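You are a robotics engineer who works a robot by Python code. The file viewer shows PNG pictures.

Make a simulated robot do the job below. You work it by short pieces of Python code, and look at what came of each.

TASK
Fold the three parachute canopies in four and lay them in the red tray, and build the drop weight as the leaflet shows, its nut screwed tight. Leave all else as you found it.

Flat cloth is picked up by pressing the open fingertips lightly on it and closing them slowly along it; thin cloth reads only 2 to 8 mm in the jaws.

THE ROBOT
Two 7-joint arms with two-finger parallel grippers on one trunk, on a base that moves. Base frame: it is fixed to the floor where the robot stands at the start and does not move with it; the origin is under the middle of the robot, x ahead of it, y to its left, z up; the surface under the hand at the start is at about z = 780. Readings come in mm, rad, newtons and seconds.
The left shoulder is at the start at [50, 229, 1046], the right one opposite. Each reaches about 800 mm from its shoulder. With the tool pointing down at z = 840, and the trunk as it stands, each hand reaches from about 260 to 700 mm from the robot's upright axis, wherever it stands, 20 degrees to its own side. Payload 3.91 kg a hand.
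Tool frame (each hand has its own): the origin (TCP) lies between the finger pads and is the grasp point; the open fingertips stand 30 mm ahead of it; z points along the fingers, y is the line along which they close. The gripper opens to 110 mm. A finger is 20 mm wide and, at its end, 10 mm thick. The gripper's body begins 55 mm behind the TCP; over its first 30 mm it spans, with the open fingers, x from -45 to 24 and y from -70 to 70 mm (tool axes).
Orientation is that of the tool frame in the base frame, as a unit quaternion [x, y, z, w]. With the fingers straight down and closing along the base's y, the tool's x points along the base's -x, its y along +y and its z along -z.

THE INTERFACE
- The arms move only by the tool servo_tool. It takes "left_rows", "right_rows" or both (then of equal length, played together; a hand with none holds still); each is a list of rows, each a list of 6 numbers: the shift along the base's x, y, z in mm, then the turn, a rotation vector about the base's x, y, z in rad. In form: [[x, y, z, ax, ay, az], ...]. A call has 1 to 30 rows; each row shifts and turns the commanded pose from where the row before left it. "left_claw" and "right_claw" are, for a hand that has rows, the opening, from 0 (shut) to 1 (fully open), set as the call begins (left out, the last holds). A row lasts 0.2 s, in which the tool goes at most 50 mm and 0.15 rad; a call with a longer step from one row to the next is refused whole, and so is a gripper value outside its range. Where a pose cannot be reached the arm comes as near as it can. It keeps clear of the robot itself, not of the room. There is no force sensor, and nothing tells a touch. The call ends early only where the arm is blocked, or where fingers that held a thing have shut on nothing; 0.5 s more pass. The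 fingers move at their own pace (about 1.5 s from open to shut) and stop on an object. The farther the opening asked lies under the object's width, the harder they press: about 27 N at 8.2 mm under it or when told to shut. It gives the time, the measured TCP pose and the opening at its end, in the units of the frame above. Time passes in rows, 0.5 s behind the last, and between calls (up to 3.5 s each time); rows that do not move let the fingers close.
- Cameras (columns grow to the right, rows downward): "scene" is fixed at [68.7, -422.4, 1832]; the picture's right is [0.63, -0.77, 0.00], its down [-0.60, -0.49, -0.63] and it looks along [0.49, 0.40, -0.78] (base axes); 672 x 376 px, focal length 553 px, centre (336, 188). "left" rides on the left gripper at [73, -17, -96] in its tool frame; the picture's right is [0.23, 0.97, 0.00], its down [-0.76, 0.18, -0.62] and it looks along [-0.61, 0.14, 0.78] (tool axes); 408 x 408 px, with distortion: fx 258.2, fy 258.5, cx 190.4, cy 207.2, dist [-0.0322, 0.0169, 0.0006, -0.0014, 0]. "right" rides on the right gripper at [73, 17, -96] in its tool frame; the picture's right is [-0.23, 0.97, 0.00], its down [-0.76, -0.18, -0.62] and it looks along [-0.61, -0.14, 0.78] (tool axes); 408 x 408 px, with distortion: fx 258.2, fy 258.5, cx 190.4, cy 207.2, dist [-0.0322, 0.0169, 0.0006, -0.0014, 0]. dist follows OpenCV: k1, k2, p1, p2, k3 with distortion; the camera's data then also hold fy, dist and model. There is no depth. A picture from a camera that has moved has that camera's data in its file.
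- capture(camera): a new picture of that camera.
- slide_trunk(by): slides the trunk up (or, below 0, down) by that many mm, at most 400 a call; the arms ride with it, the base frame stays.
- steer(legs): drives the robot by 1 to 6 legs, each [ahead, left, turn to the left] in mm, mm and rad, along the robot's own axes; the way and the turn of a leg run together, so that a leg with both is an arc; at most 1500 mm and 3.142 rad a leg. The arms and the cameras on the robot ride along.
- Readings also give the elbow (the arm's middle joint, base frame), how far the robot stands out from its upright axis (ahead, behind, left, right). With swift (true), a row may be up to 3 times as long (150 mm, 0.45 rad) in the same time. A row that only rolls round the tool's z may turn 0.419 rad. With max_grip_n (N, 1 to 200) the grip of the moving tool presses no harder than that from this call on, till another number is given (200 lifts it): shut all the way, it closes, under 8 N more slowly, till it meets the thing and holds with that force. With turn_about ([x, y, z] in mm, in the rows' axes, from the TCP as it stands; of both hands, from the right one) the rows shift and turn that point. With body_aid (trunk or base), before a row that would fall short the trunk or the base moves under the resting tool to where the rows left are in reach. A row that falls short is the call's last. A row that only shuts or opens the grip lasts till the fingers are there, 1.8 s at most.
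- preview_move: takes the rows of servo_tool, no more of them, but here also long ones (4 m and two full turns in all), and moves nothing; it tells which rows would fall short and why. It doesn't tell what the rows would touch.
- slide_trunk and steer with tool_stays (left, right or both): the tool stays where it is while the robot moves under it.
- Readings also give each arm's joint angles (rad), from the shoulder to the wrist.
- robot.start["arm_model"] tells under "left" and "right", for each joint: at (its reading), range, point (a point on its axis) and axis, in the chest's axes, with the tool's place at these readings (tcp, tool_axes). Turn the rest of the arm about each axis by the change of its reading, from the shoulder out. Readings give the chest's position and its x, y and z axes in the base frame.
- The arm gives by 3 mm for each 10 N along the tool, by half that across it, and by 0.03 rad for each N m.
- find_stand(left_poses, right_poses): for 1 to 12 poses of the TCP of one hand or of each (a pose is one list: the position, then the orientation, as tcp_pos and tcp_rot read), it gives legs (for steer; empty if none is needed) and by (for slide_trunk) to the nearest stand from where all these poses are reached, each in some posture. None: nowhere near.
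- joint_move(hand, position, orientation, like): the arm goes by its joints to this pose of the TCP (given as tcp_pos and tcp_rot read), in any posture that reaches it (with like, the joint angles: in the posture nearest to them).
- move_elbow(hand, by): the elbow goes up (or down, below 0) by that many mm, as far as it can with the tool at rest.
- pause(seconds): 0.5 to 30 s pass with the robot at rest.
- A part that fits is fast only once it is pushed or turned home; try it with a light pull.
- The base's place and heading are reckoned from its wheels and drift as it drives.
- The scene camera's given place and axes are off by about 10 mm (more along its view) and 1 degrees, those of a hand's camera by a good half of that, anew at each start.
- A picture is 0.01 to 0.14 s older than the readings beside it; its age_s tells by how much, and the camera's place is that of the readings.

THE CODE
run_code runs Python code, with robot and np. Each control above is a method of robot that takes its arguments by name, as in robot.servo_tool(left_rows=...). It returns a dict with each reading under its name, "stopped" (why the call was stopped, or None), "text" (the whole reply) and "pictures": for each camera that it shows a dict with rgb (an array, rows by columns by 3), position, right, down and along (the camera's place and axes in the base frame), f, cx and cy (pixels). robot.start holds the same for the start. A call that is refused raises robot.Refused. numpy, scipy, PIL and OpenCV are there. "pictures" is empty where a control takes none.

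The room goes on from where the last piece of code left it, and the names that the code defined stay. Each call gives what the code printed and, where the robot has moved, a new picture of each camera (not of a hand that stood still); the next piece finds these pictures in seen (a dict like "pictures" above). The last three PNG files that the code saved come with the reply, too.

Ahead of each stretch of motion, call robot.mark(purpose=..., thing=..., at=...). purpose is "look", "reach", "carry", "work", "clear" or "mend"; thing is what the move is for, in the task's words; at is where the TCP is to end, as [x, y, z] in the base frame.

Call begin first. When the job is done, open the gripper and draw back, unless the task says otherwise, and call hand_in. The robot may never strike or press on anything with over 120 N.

Request:
begin()

```text
The code runs in /workdir/runs/start0.
time: 0.0
left_tcp_pos: [343.7, 237.1, 1016.1]
left_tcp_rot: [-0.001, 1.0, 0.004, 0.0]
left_gripper_width: 110.0
left_joint angles: [2.279, 1.038, -1.815, 2.115, -1.08, 1.716, -2.073]
left_elbow: [185.0, 485.9, 1155.0]
right_tcp_pos: [470.5, -114.0, 940.0]
right_tcp_rot: [0.001, 1.0, -0.002, 0.004]
right_gripper_width: 110.0
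right_joint angles: [1.728, 0.545, -1.517, 1.653, -1.433, 1.695, -2.021]
right_elbow: [321.9, -373.1, 1090.0]
trunk travel left (down, up): [-266.0, 237.0]
robot x, y, heading: [-1.3, 0.4, -0.002]
stands out: [510.0, 300.0, 550.0, 440.0]
chest position: [-0.1, 0.2, 1045.9]
chest axes: [[1.0, 0.0, 0.0], [0.0, 1.0, 0.0], [0.0, 0.0, 1.0]]
at 0 s; pictures: scene, right, left
```

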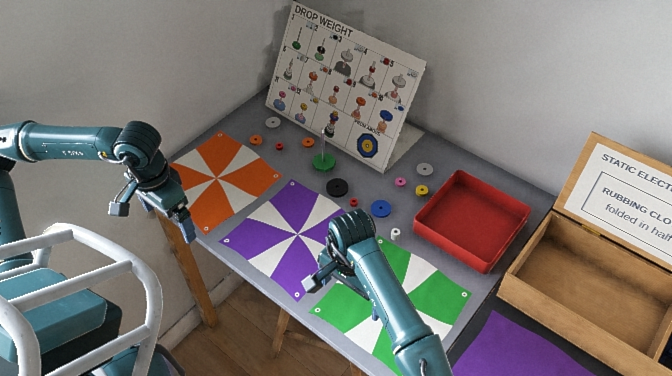

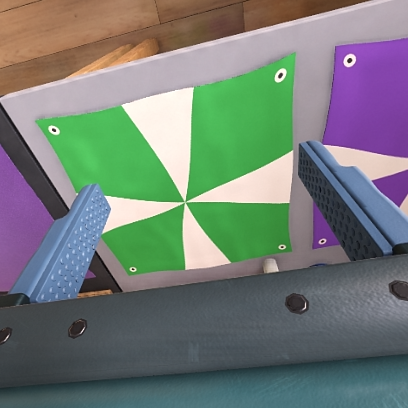

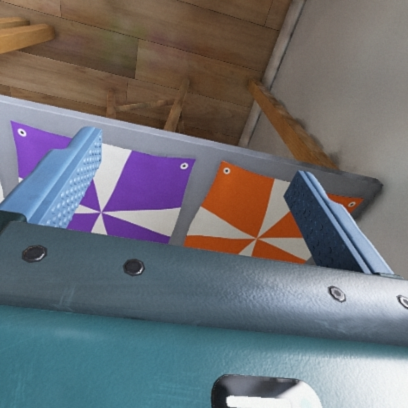

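```python
from PIL import Image
import cv2
print(robot.start.keys())
P=robot.start['pictures']
for k,v in P.items():
    print(k,{a:(b if a!='rgb' else b.shape) for a,b in v.items()})
im=Image.fromarray(P['scene']['rgb'])
im.crop((250,0,450,190)).resize((1400,1330),Image.LANCZOS).save('a.png')
im.crop((230,100,550,290)).resize((1600,950),Image.LANCZOS).save('b.png')
im.resize((1680,940),Image.LANCZOS).save('c.png')
print(robot.start['arm_model'])
```

```text
dict_keys(['stopped', 'text', 'time', 'left_tcp_pos', 'left_tcp_rot', 'left_gripper_width', 'left_joint angles', 'left_elbow', 'right_tcp_pos', 'right_tcp_rot', 'right_gripper_width', 'right_joint angles', 'right_elbow', 'trunk travel left (down, up)', 'robot x, y, heading', 'stands out', 'chest position', 'chest axes', 'pictures', 'arm_model'])
scene {'position': array([  68.7, -422.4, 1832. ]), 'right': array([ 0.6328, -0.7743,  0.    ]), 'down': array([-0.602 , -0.492 , -0.6289]), 'along': array([ 0.487 ,  0.398 , -0.7774]), 'f': 553.4, 'cx': 336.0, 'cy': 188.0, 'age_s': 0.097, 'rgb': (376, 672, 3)}
right {'position': array([ 397.1,  -96.6, 1035. ]), 'right': array([ 0.2294,  0.9733, -0.0021]), 'down': array([ 0.7567, -0.1771,  0.6294]), 'along': array([ 0.6122, -0.146 , -0.7771]), 'f': 258.2, 'cx': 190.4, 'cy': 207.2, 'fy': 258.5, 'dist': array([-0.0322,  0.0169,  0.0006, -0.0014,  0.    ]), 'model': 'radial', 'age_s': 0.046, 'rgb': (408, 408, 3)}
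left {'position': array([ 269.9,  219.5, 1111.6]), 'right': array([-0.2281,  0.9736,  0.0052]), 'down': array([0.7611, 0.175 , 0.6246]), 'along': array([ 0.6072,  0.1464, -0.7809]), 'f': 258.2, 'cx': 190.4, 'cy': 207.2, 'fy': 258.5, 'dist': array([-0.0322,  0.0169,  0.0006, -0.0014,  0.    ]), 'model': 'radial', 'age_s': 0.046, 'rgb': (408, 408, 3)}
{'left': {'at': [2.27905, 1.03934, -1.81444, 2.11482, -1.08088, 1.71531, -2.07397], 'range': [[-1.15192, 2.96706], [-0.40143, 2.56563], [-2.56563, 2.56563], [0.03491, 2.51327], [-2.86234, 2.86234], [-2.00713, 2.00713], [-3.00197, 3.00197]], 'point': [[50.0, 164.6, 0.0], [50.0, 229.0, 0.0], [85.8, 309.2, 30.7], [185.2, 486.4, 109.4], [245.9, 412.8, 132.1], [343.6, 235.9, 160.3], [343.6, 236.3, 105.3]], 'axis': [[0.0, -1.0, 0.0], [-0.6505, 0.0, 0.7595], [-0.3849, -0.862, -0.3297], [0.4734, 0.1223, -0.8723], [-0.4787, 0.867, -0.1383], [0.8752, 0.4837, 0.0034], [-0.0001, -0.0068, 1.0]], 'slides': [False, False, False, False, False, False, False], 'tcp': [343.6, 237.2, -29.7], 'tool_axes': [[-1.0, -0.0017, -0.0001], [-0.0017, 1.0, 0.0068], [0.0001, 0.0068, -1.0]]}, 'right': {'at': [1.72788, 0.54524, -1.51617, 1.65318, -1.43239, 1.69402, -2.02039], 'range': [[-1.15192, 2.96706], [-0.40143, 2.56563], [-2.56563, 2.56563], [0.03491, 2.51327], [-2.86234, 2.86234], [-2.00713, 2.00713], [-3.00197, 3.00197]], 'point': [[50.0, -164.6, 0.0], [50.0, -229.0, 0.0], [128.5, -277.2, 12.4], [321.8, -372.7, 44.2], [380.9, -295.9, 58.9], [469.0, -113.6, 84.1], [469.4, -113.7, 29.1]], 'axis': [[0.0, -1.0, 0.0], [0.1564, 0.0, -0.9877], [0.8445, -0.5187, 0.1337], [-0.1842, -0.0467, 0.9818], [0.4317, 0.8935, 0.1235], [-0.9, 0.4358, -0.0075], [0.007, -0.0027, -1.0]], 'slides': [False, False, False, False, False, False, False], 'tcp': [470.3, -114.1, -105.9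], 'tool_axes': [[-1.0, 0.0014, -0.007], [0.0015, 1.0, -0.0027], [0.007, -0.0027, -1.0]]}}
at 0 s; pictures: a.png, b.png, c.png
```

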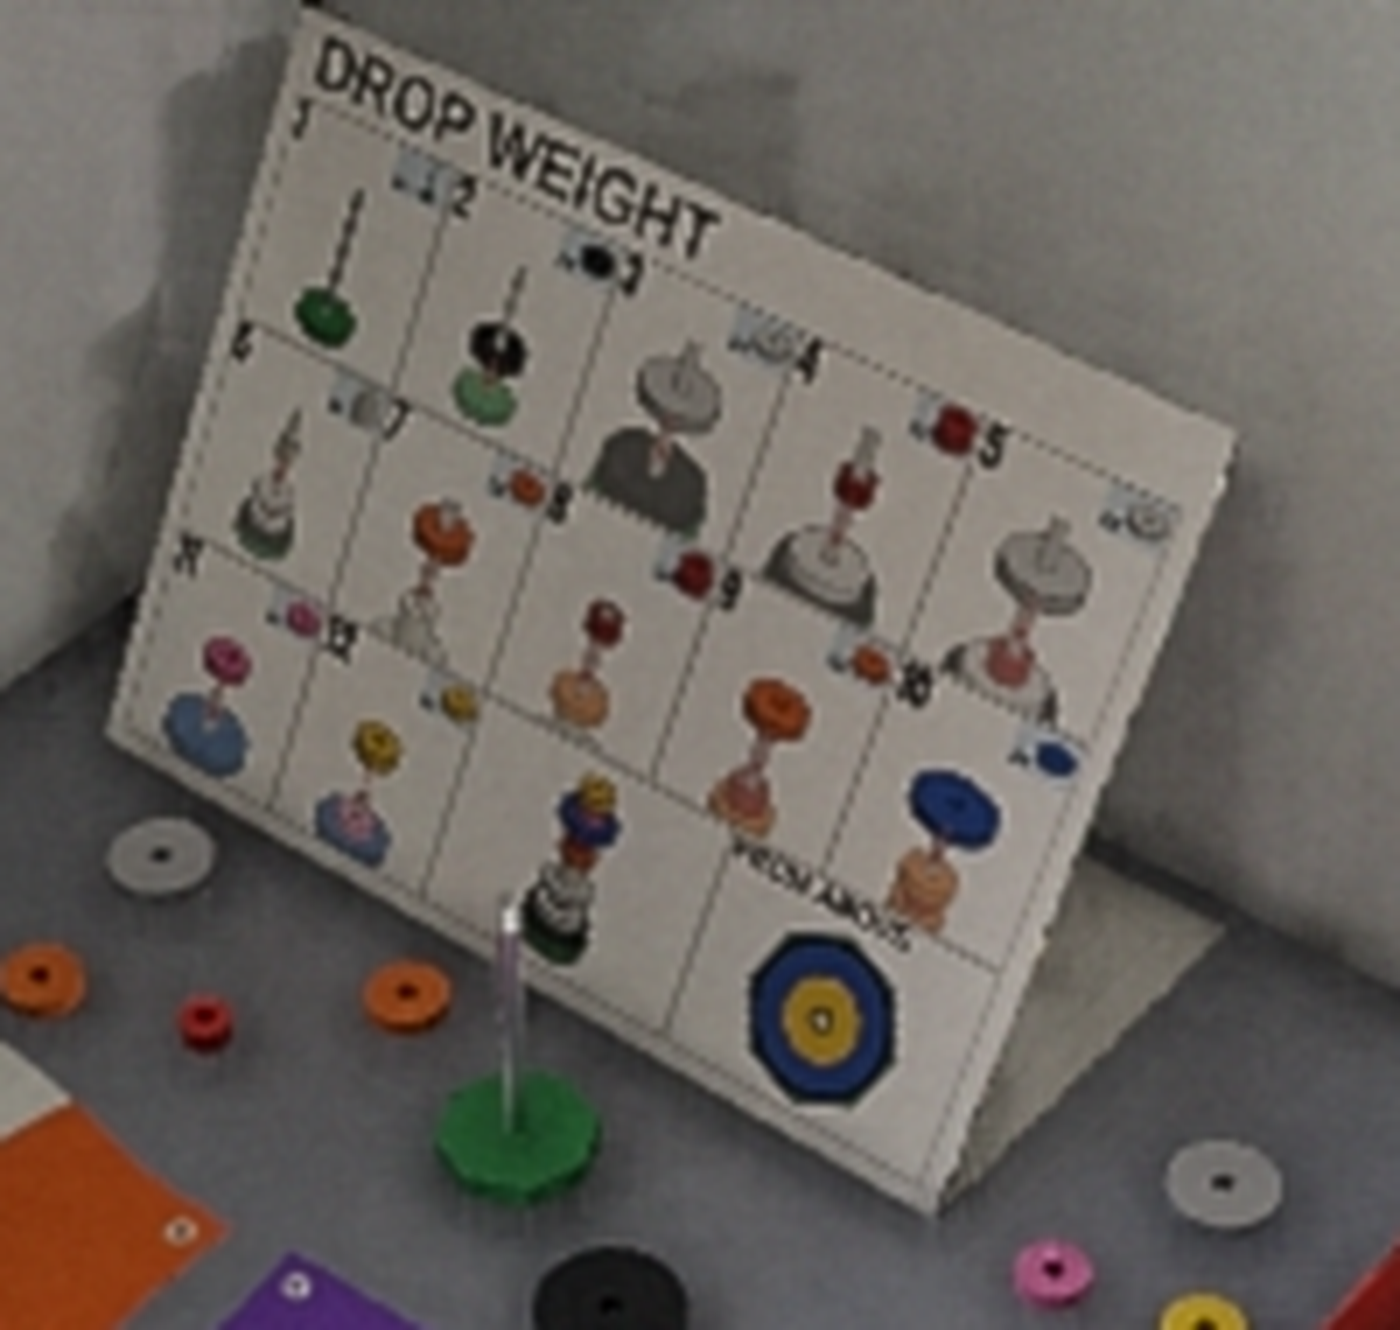

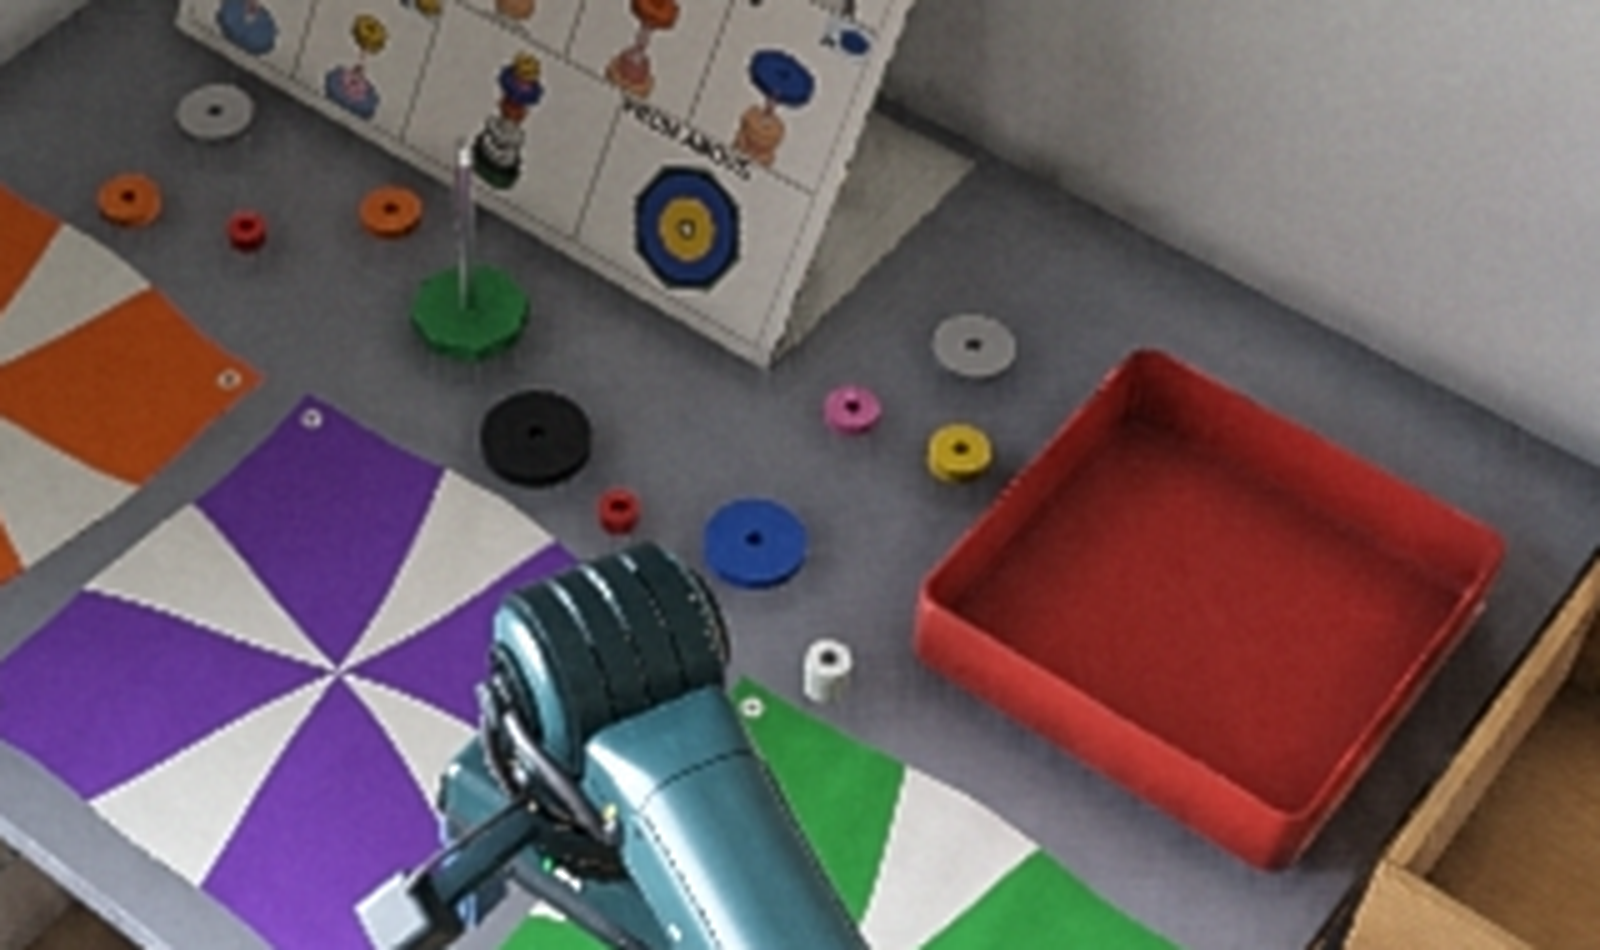

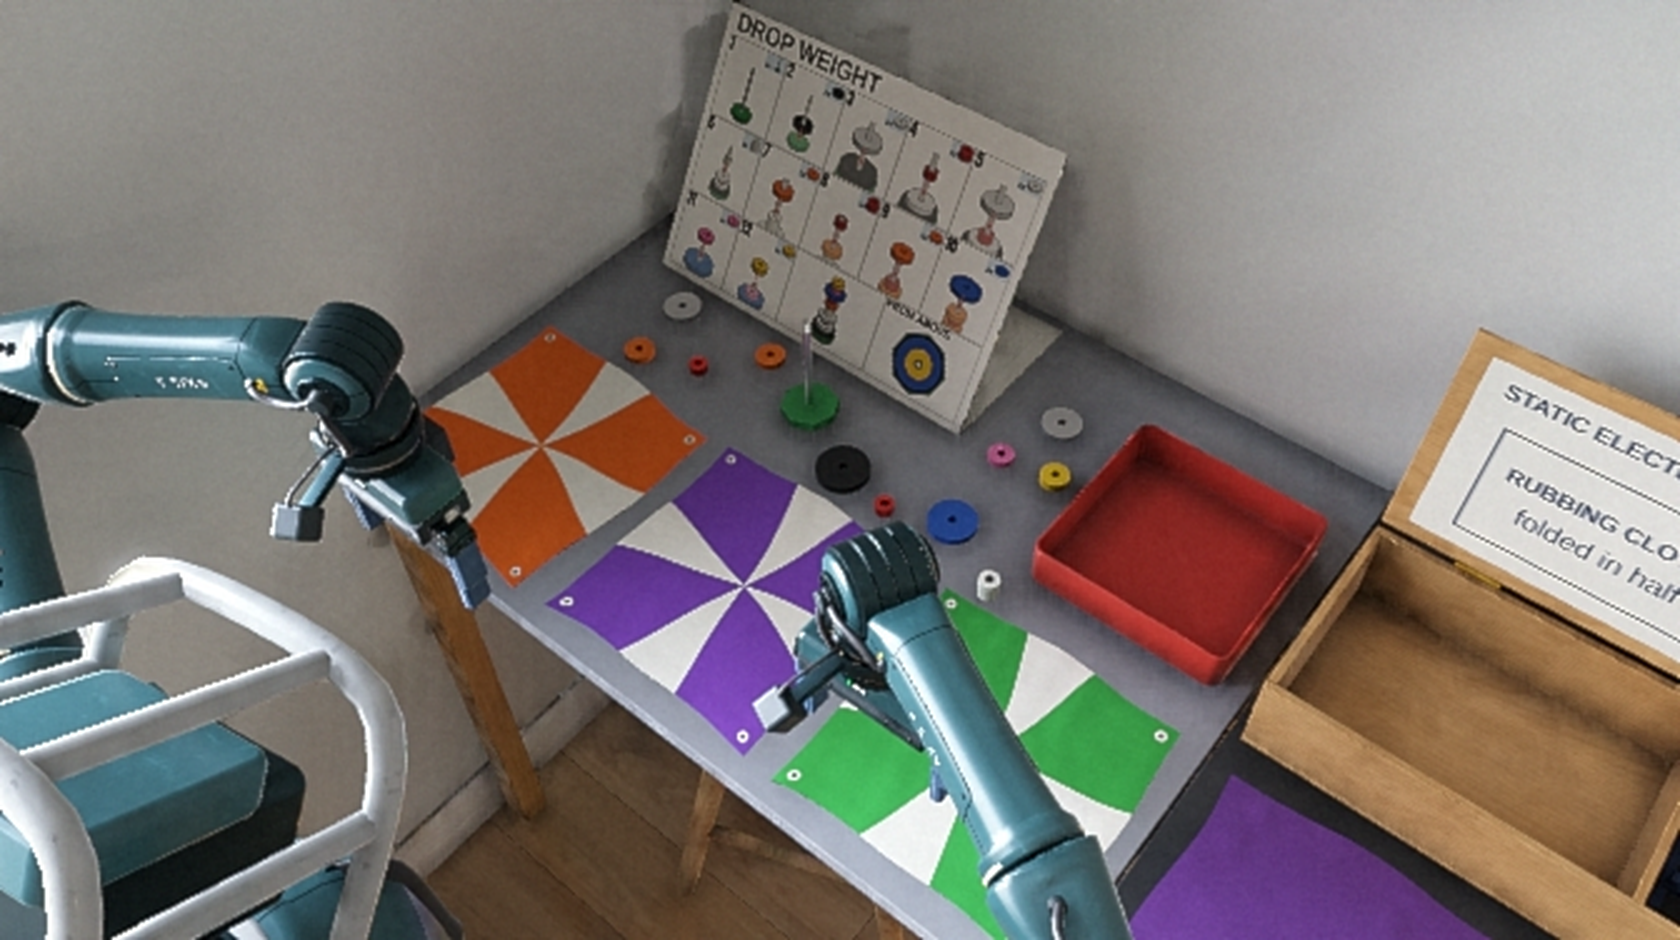

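```python
from scipy.spatial.transform import Rotation as Rot
def ray(p,u,v):
    if 'dist' in p:
        K=np.array([[p['f'],0,p['cx']],[0,p.get('fy',p['f']),p['cy']],[0,0,1.]])
        x,y=cv2.undistortPoints(np.array([[[u,v]]],float),K,np.array(p['dist'],float))[0,0]
    else:
        x,y=(u-p['cx'])/p['f'],(v-p['cy'])/p['f']
    d=np.array(p['along'])+x*np.array(p['right'])+y*np.array(p['down'])
    return np.array(p['position'],float),d/np.linalg.norm(d)
def onz(p,u,v,z=780):
    o,d=ray(p,u,v); return o+d*(z-o[2])/d[2]
def proj(p,X):
    X=np.atleast_2d(np.array(X,float))-np.array(p['position'])
    c=np.stack([X@p['right'],X@p['down'],X@p['along']],1)
    if 'dist' in p:
        K=np.array([[p['f'],0,p['cx']],[0,p.get('fy',p['f']),p['cy']],[0,0,1.]])
        return cv2.projectPoints(c,np.zeros(3),np.zeros(3),K,np.array(p['dist'],float))[0][:,0]
    return np.stack([p['cx']+p['f']*c[:,0]/c[:,2],p['cy']+p['f']*c[:,1]/c[:,2]],1)
def tri(obs):
    A=np.zeros((3,3));b=np.zeros(3)
    for p,u,v in obs:
        o,d=ray(p,u,v);M=np.eye(3)-np.outer(d,d);A+=M;b+=M@o
    X=np.linalg.solve(A,b)
    return X,[np.round(proj(p,X)[0]-[u,v],1) for p,u,v in obs]
np.set_printoptions(precision=1,suppress=True)
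def ortho(p,x0,x1,y0,y1,z=780,s=2,name=None,grid=50):
    # top view: up = +x, left = +y
    xs=np.arange(x1,x0,-1/s); ys=np.arange(y1,y0,-1/s)
    X,Y=np.meshgrid(xs,ys,indexing='ij')
    pts=np.stack([X.ravel(),Y.ravel(),np.full(X.size,z)],1)
    uv=proj(p,pts).astype(np.float32)
    front=((pts-np.array(p['position']))@np.array(p['along']))>0
    uv[~front]=-10
    img=cv2.remap(np.ascontiguousarray(p['rgb']),uv[:,0].reshape(X.shape),uv[:,1].reshape(X.shape),cv2.INTER_CUBIC)
    if grid:
        ov=img.copy()
        for gx in range(int(np.ceil(x0/grid)*grid),int(x1),grid):
            r=int(round((x1-gx)*s)); cv2.line(ov,(0,r),(img.shape[1],r),(0,255,255),1); cv2.putText(img,str(gx),(2,r-2),0,0.45,(255,255,0),1);cv2.putText(ov,str(gx),(2,r-2),0,0.45,(255,255,0),1)
        for gy in range(int(np.ceil(y0/grid)*grid),int(y1),grid):
            c=int(round((y1-gy)*s)); cv2.line(ov,(c,0),(c,img.shape[0]),(0,255,255),1); cv2.putText(img,str(gy),(c+2,12),0,0.45,(255,255,0),1);cv2.putText(ov,str(gy),(c+2,12),0,0.45,(255,255,0),1)
        img=cv2.addWeighted(img,0.7,ov,0.3,0)
    if name: Image.fromarray(img).save(name)
    return img
def zoom(p,box,k,name):
    im=Image.fromarray(p['rgb']).crop(box)
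    im.resize((im.width*k,im.height*k),Image.LANCZOS).save(name)
P0=P
ortho(P['scene'],250,1050,-450,700,s=1.4,name='a.png')
ortho(P['right'],250,750,-400,200,s=2,name='b.png')
ortho(P['left'],250,750,-100,700,s=2,name='c.png')
```

```text
at 0 s; pictures: a.png, b.png, c.png
```

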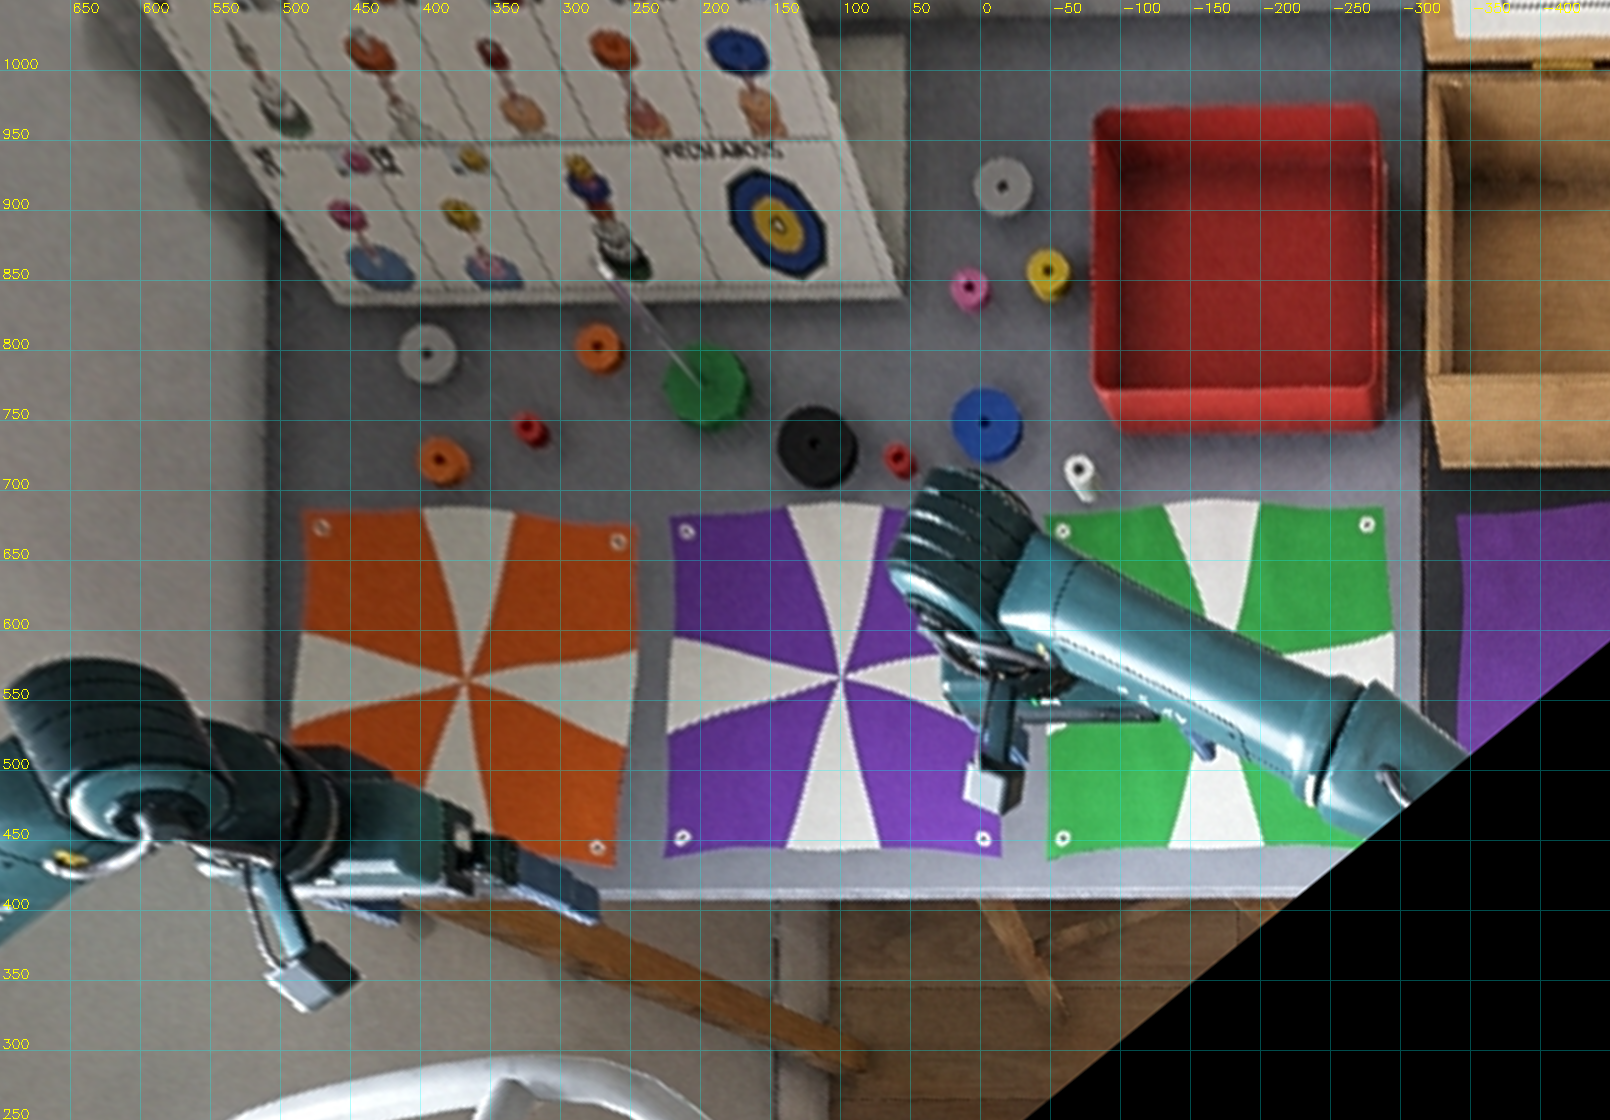

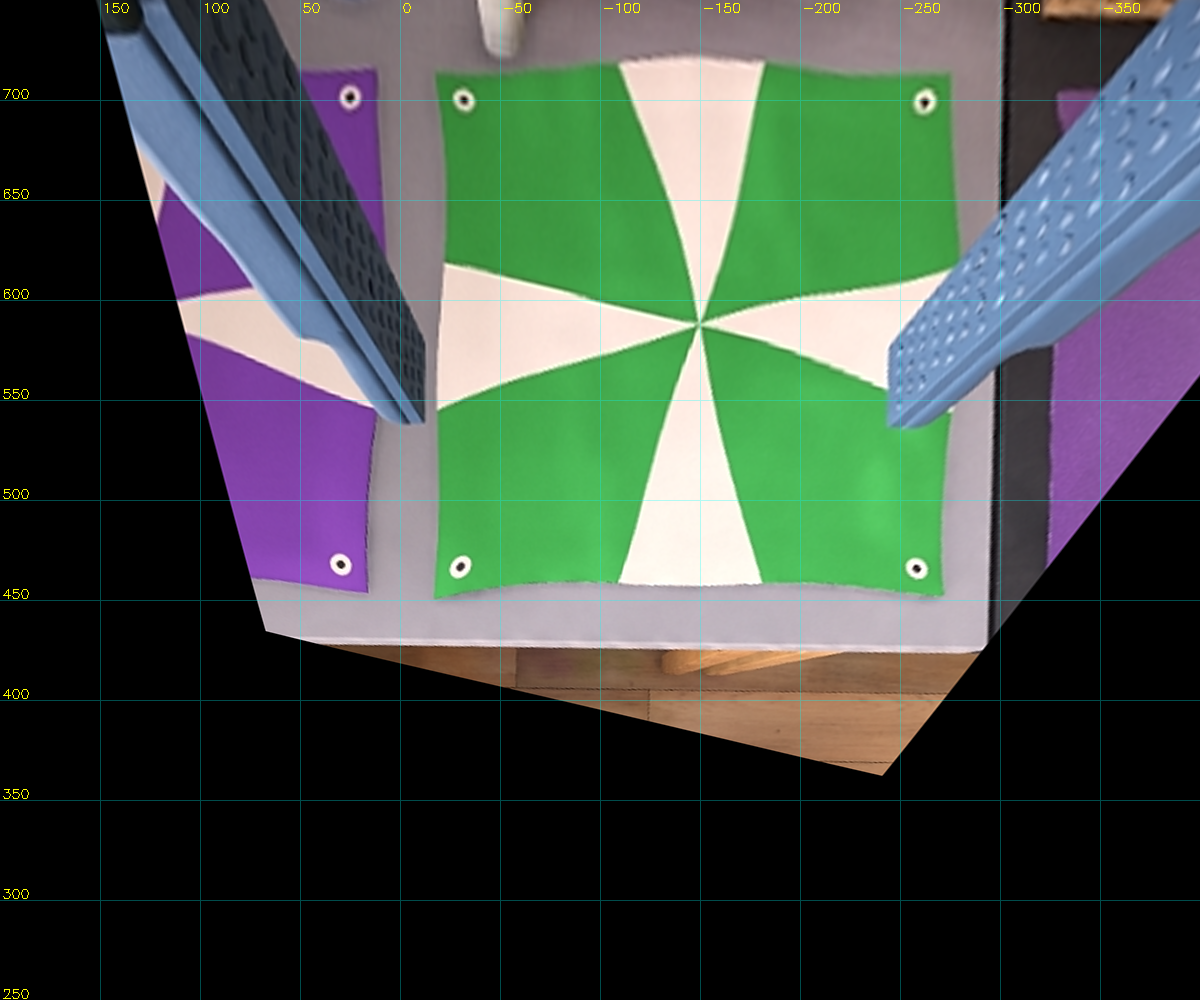

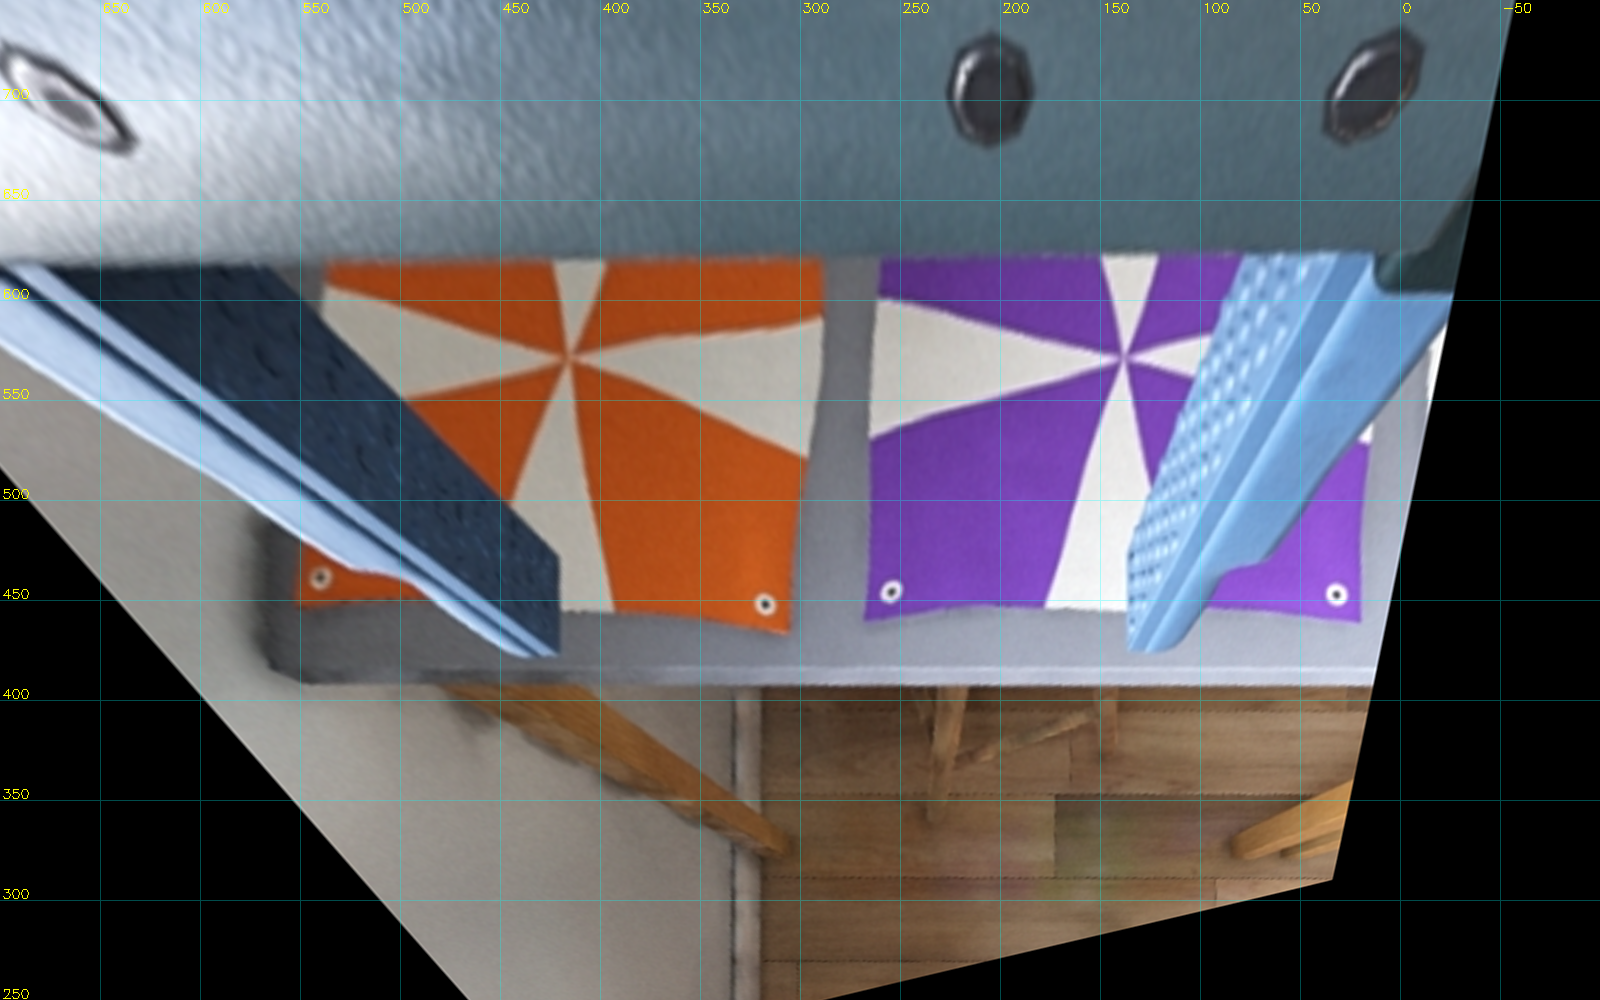

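```python
zoom(P['right'],(0,0,408,408),3,'a.png')
zoom(P['left'],(0,0,408,408),3,'b.png')
im=P['scene']['rgb'].astype(float)/255
Image.fromarray((im**0.6*255).astype(np.uint8)).crop((0,176,340,376)).resize((1700,1000),Image.LANCZOS).save('c.png')
S=P['scene']
for nm,(u,v) in dict(base1=(160,345),base2=(184,372),chest=(106,303),chest2=(121,312),cage=(161,295),cage2=(65,225)).items():
    print(nm,[onz(S,u,v,z) for z in ((0,150,300) if 'base' in nm else (900,1000,1100,1200,1300))])
for nm,(u,v) in dict(leg=(211,326),stool=(276,358),wall=(160,345),wall2=(200,322)).items(): print(nm,onz(S,u,v,0))
```

```text
base1 [array([289. , 544.9,   0. ]), array([271. , 465.7, 150. ]), array([253. , 386.5, 300. ])]
base2 [array([278.6, 407.9,   0. ]), array([261.4, 339.9, 150. ]), array([244.2, 271.9, 300. ])]
chest [array([170.2, 211.4, 900. ]), array([ 159.3,  143.4, 1000. ]), array([ 148.4,   75.4, 1100. ]), array([ 137.5,    7.4, 1200. ]), array([ 126.6,  -60.6, 1300. ])]
chest2 [array([176.5, 174.9, 900. ]), array([ 165. ,  110.9, 1000. ]), array([ 153.4,   46.8, 1100. ]), array([ 141.8,  -17.3, 1200. ]), array([ 130.3,  -81.4, 1300. ])]
cage [array([245.5, 145.4, 900. ]), array([ 226.5,   84.5, 1000. ]), array([ 207.5,   23.6, 1100. ]), array([ 188.6,  -37.3, 1200. ]), array([ 169.6,  -98.3, 1300. ])]
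cage2 [array([224.4, 424.1, 900. ]), array([ 207.7,  333.3, 1000. ]), array([ 191. ,  242.5, 1100. ]), array([ 174.3,  151.6, 1200. ]), array([ 157.6,   60.8, 1300. ])]
leg [449.  460.4   0. ]
stool [509.4 202.    0. ]
wall [289.  544.9   0. ]
wall2 [434.7 502.1   0. ]
at 0 s; pictures: a.png, b.png, c.png
```

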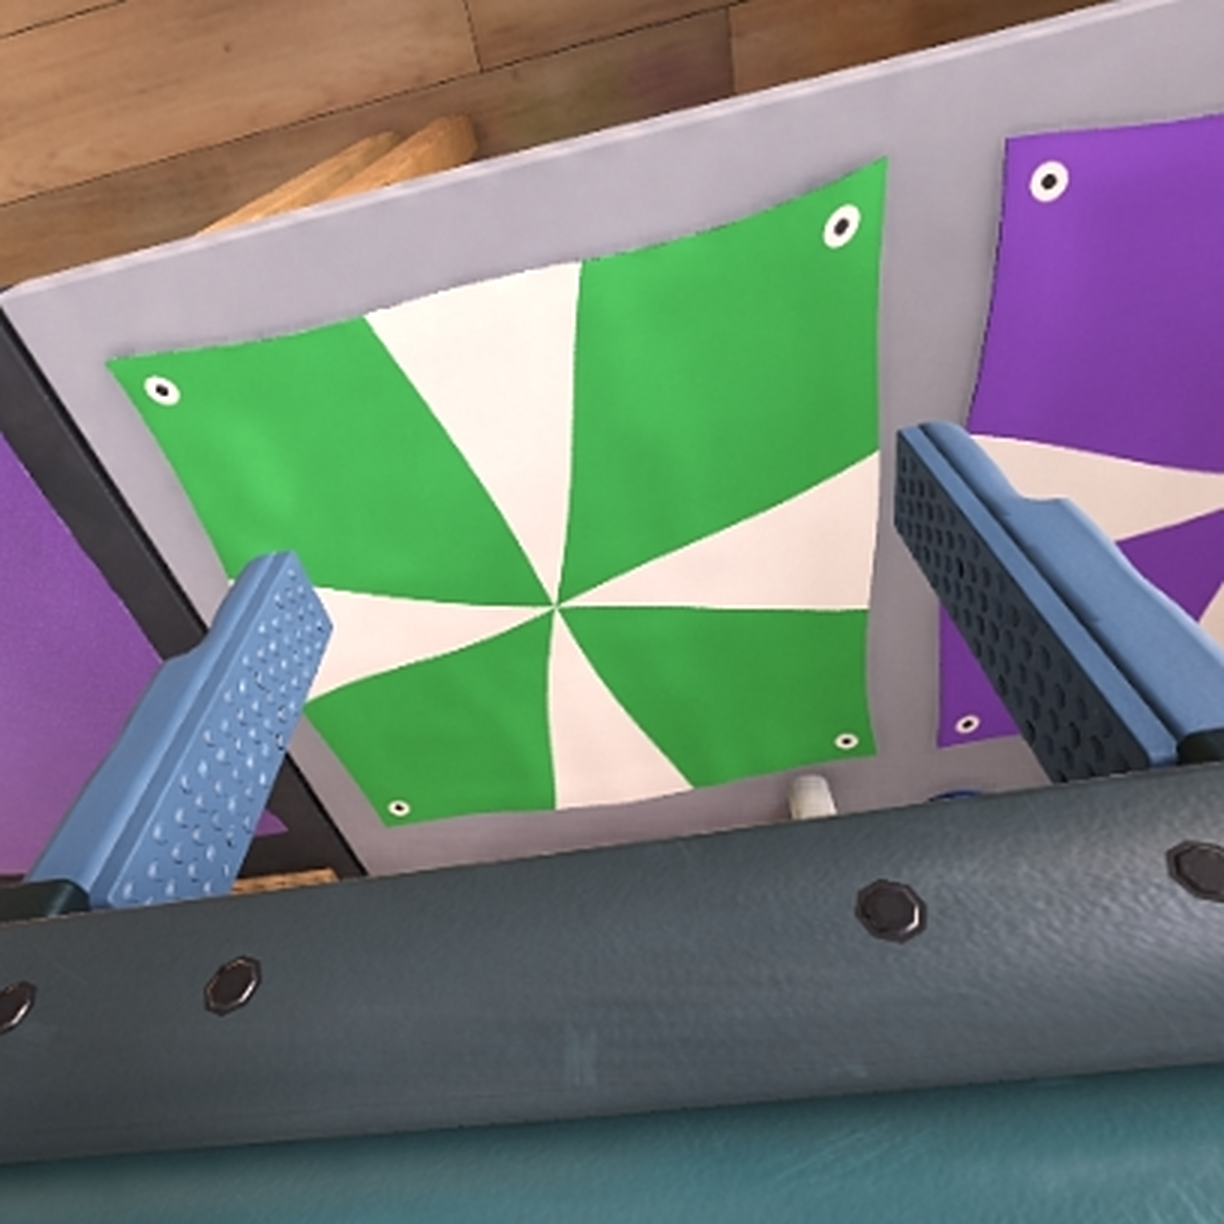

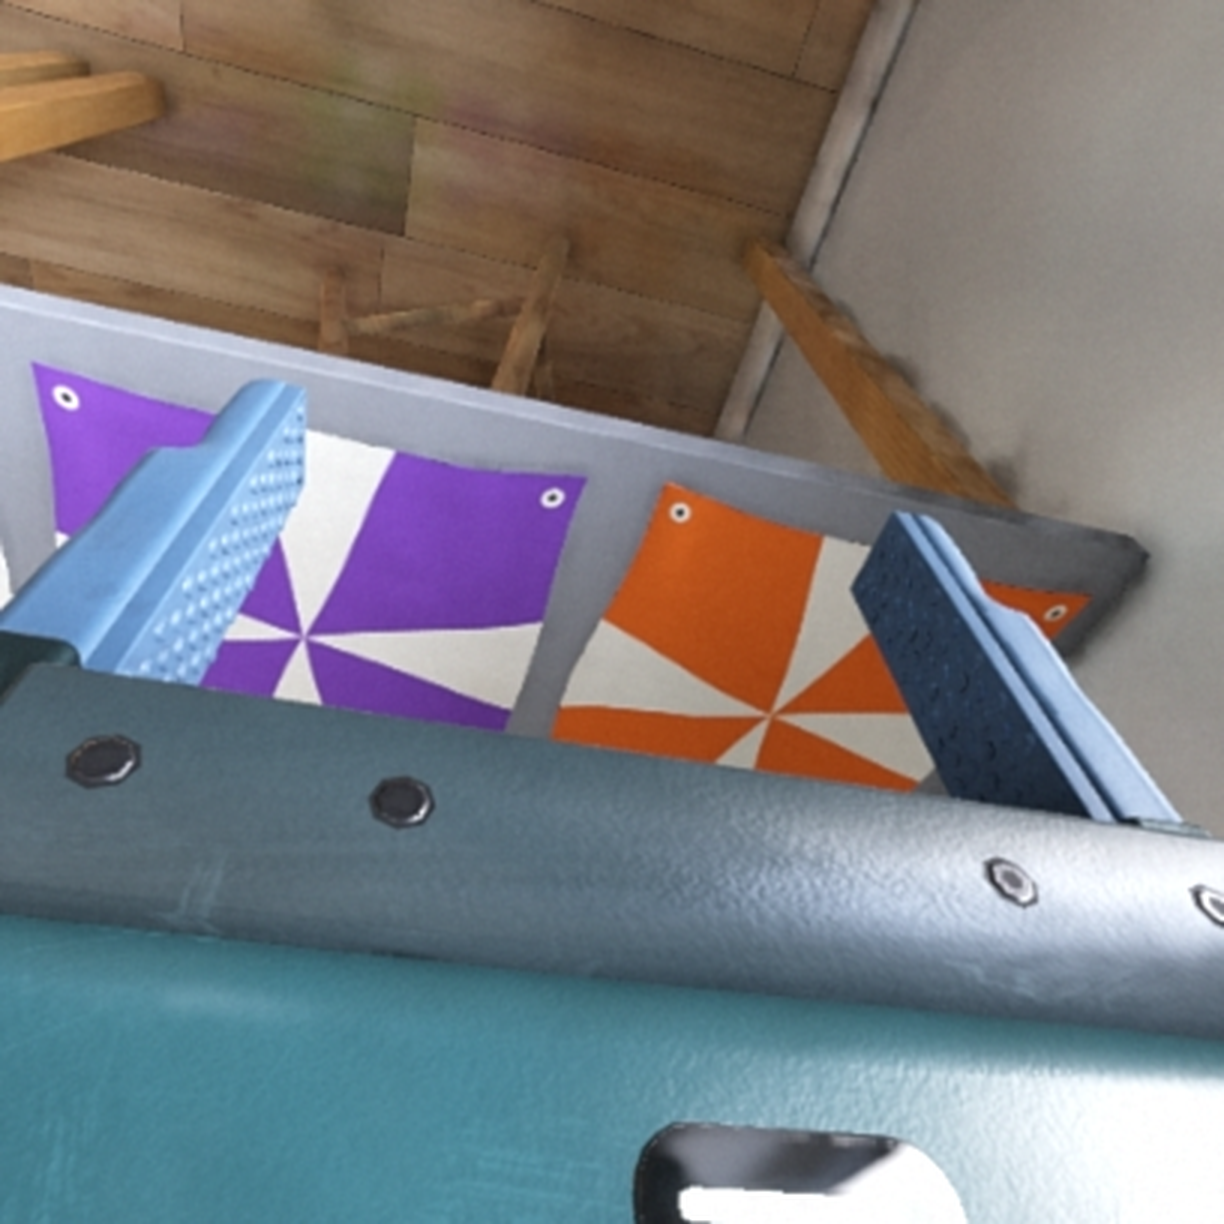

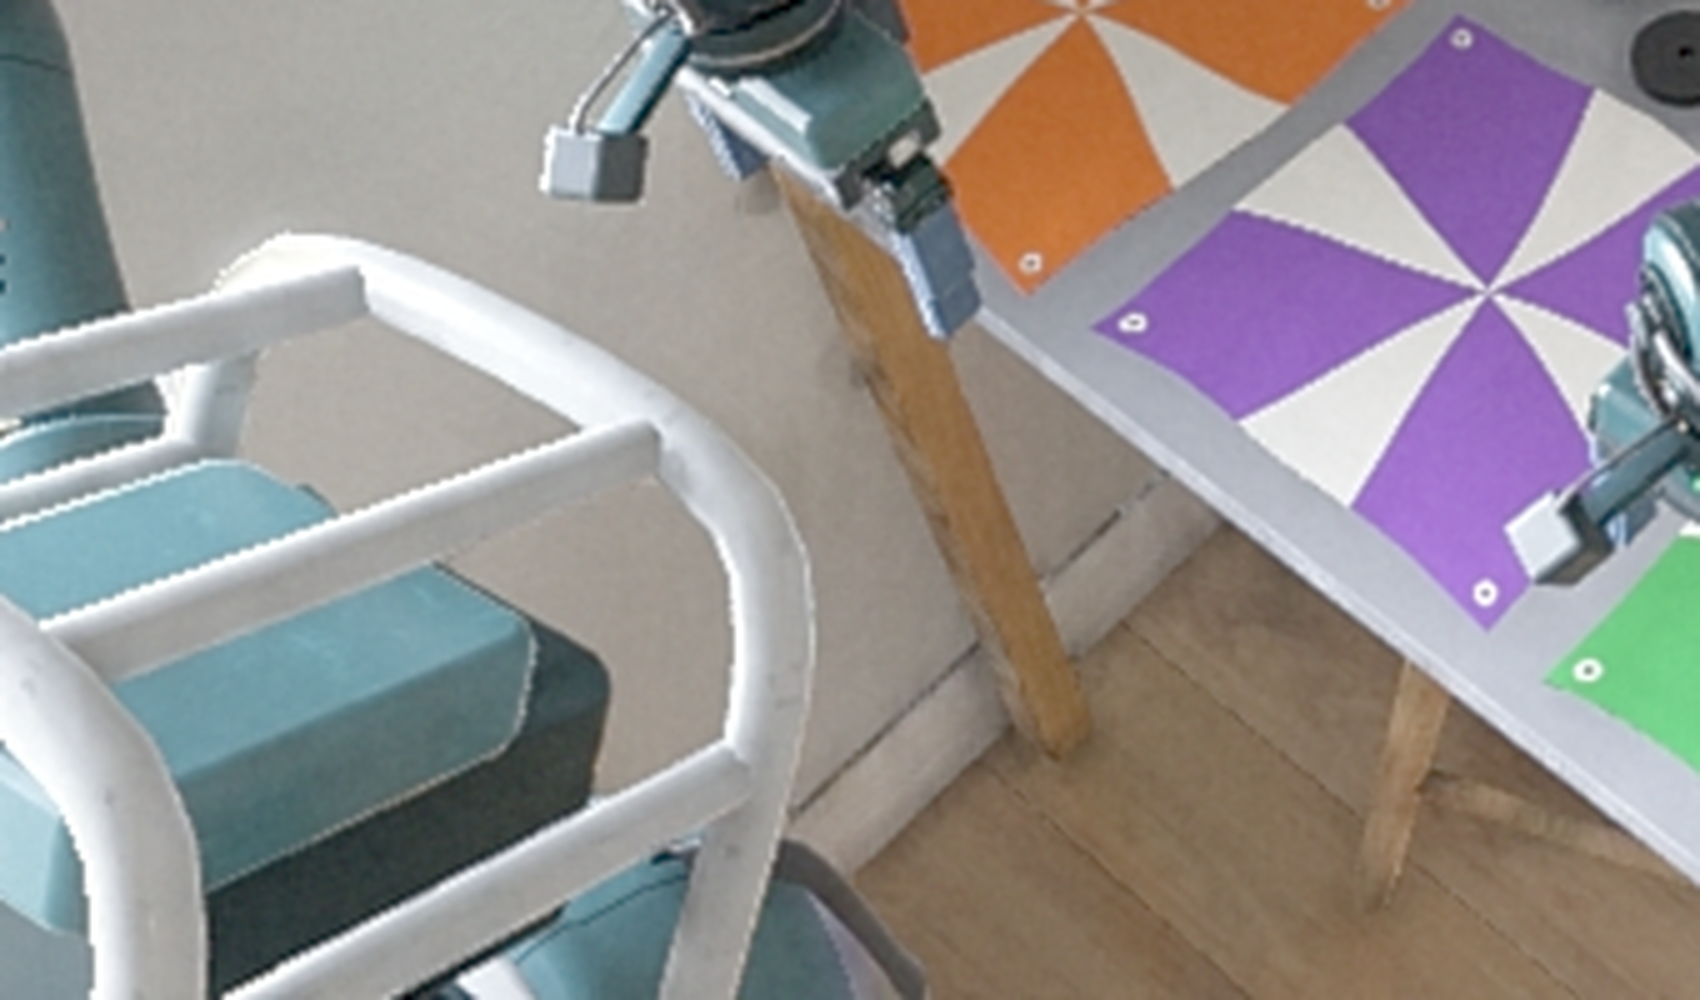

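```python
def pose_of(r,h): return np.array(r[h+'_tcp_pos'],float),Rot.from_quat(r[h+'_tcp_rot']).as_matrix()
st=robot.start
for h in ('right','left'):
    t,R=pose_of(st,h)
    p=P[h]
    print(h,'cam in tool',R.T@(p['position']-t),[np.round(R.T@p[k],4).tolist() for k in ('right','down','along')])
    pts=[t+R@np.array([sx*10,sy*55,30]) for sy in (-1,1) for sx in (1,-1)]
    print(proj(p,pts))
def crops(p,centres,r=16,k=12,name='a.png',cols=4,marks=None,gamma=1):
    tiles=[]
    for (u,v) in centres:
        u0,v0=int(round(u))-r,int(round(v))-r
        im=Image.fromarray(p['rgb']).crop((u0,v0,u0+2*r,v0+2*r)).resize((2*r*k,2*r*k),Image.BICUBIC)
        a=np.array(im)
        if gamma!=1: a=((a/255.)**gamma*255).astype(np.uint8)
        for i in range(2*r):
            if (u0+i)%5==0:
                x=int((i+.5)*k); cv2.line(a,(x,0),(x,8),(255,255,0),1); cv2.putText(a,str(u0+i),(x-12,20),0,0.38,(255,255,0),1)
            if (v0+i)%5==0:
                x=int((i+.5)*k); cv2.line(a,(0,x),(8,x),(255,255,0),1); cv2.putText(a,str(v0+i),(9,x+4),0,0.38,(255,255,0),1)
        for (mu,mv) in (marks if marks is not None else [(u,v)]):
            cv2.circle(a,(int((mu-u0+.5)*k),int((mv-v0+.5)*k)),2,(255,0,255),-1)
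        tiles.append(a)
    while len(tiles)%cols: tiles.append(np.zeros_like(tiles[0]))
    out=np.vstack([np.hstack(tiles[i:i+cols]) for i in range(0,len(tiles),cols)])
    if name: Image.fromarray(out).save(name)
    return out
outs=[]
for h in ('right','left'):
    t,R=pose_of(st,h);p=P[h]
    uv=proj(p,[t+R@np.array([sx*10,sy*55,30]) for sy in (-1,1) for sx in (1,-1)])
    outs.append(crops(p,[uv[:2].mean(0),uv[2:].mean(0)],r=30,k=11,name=None,cols=2,marks=uv))
Image.fromarray(np.vstack(outs)).save('a.png')
```

```text
right cam in tool [ 72.7  16.9 -95.7] [[-0.2274, 0.9738, 0.0], [-0.7621, -0.1781, -0.6226], [-0.6062, -0.1417, 0.7825]]
[[ 92.5 176.2]
 [107.2 203.3]
 [290.8 134.3]
 [290.6 167.7]]
left cam in tool [ 73.8 -16.7 -95.6] [[0.2262, 0.9741, 0.0026], [-0.7615, 0.1785, -0.6232], [-0.6075, 0.1389, 0.782]]
[[ 90.1 136. ]
 [ 90.3 169.1]
 [287.6 177.7]
 [273.1 204.5]]
at 0 s; pictures: a.png
```

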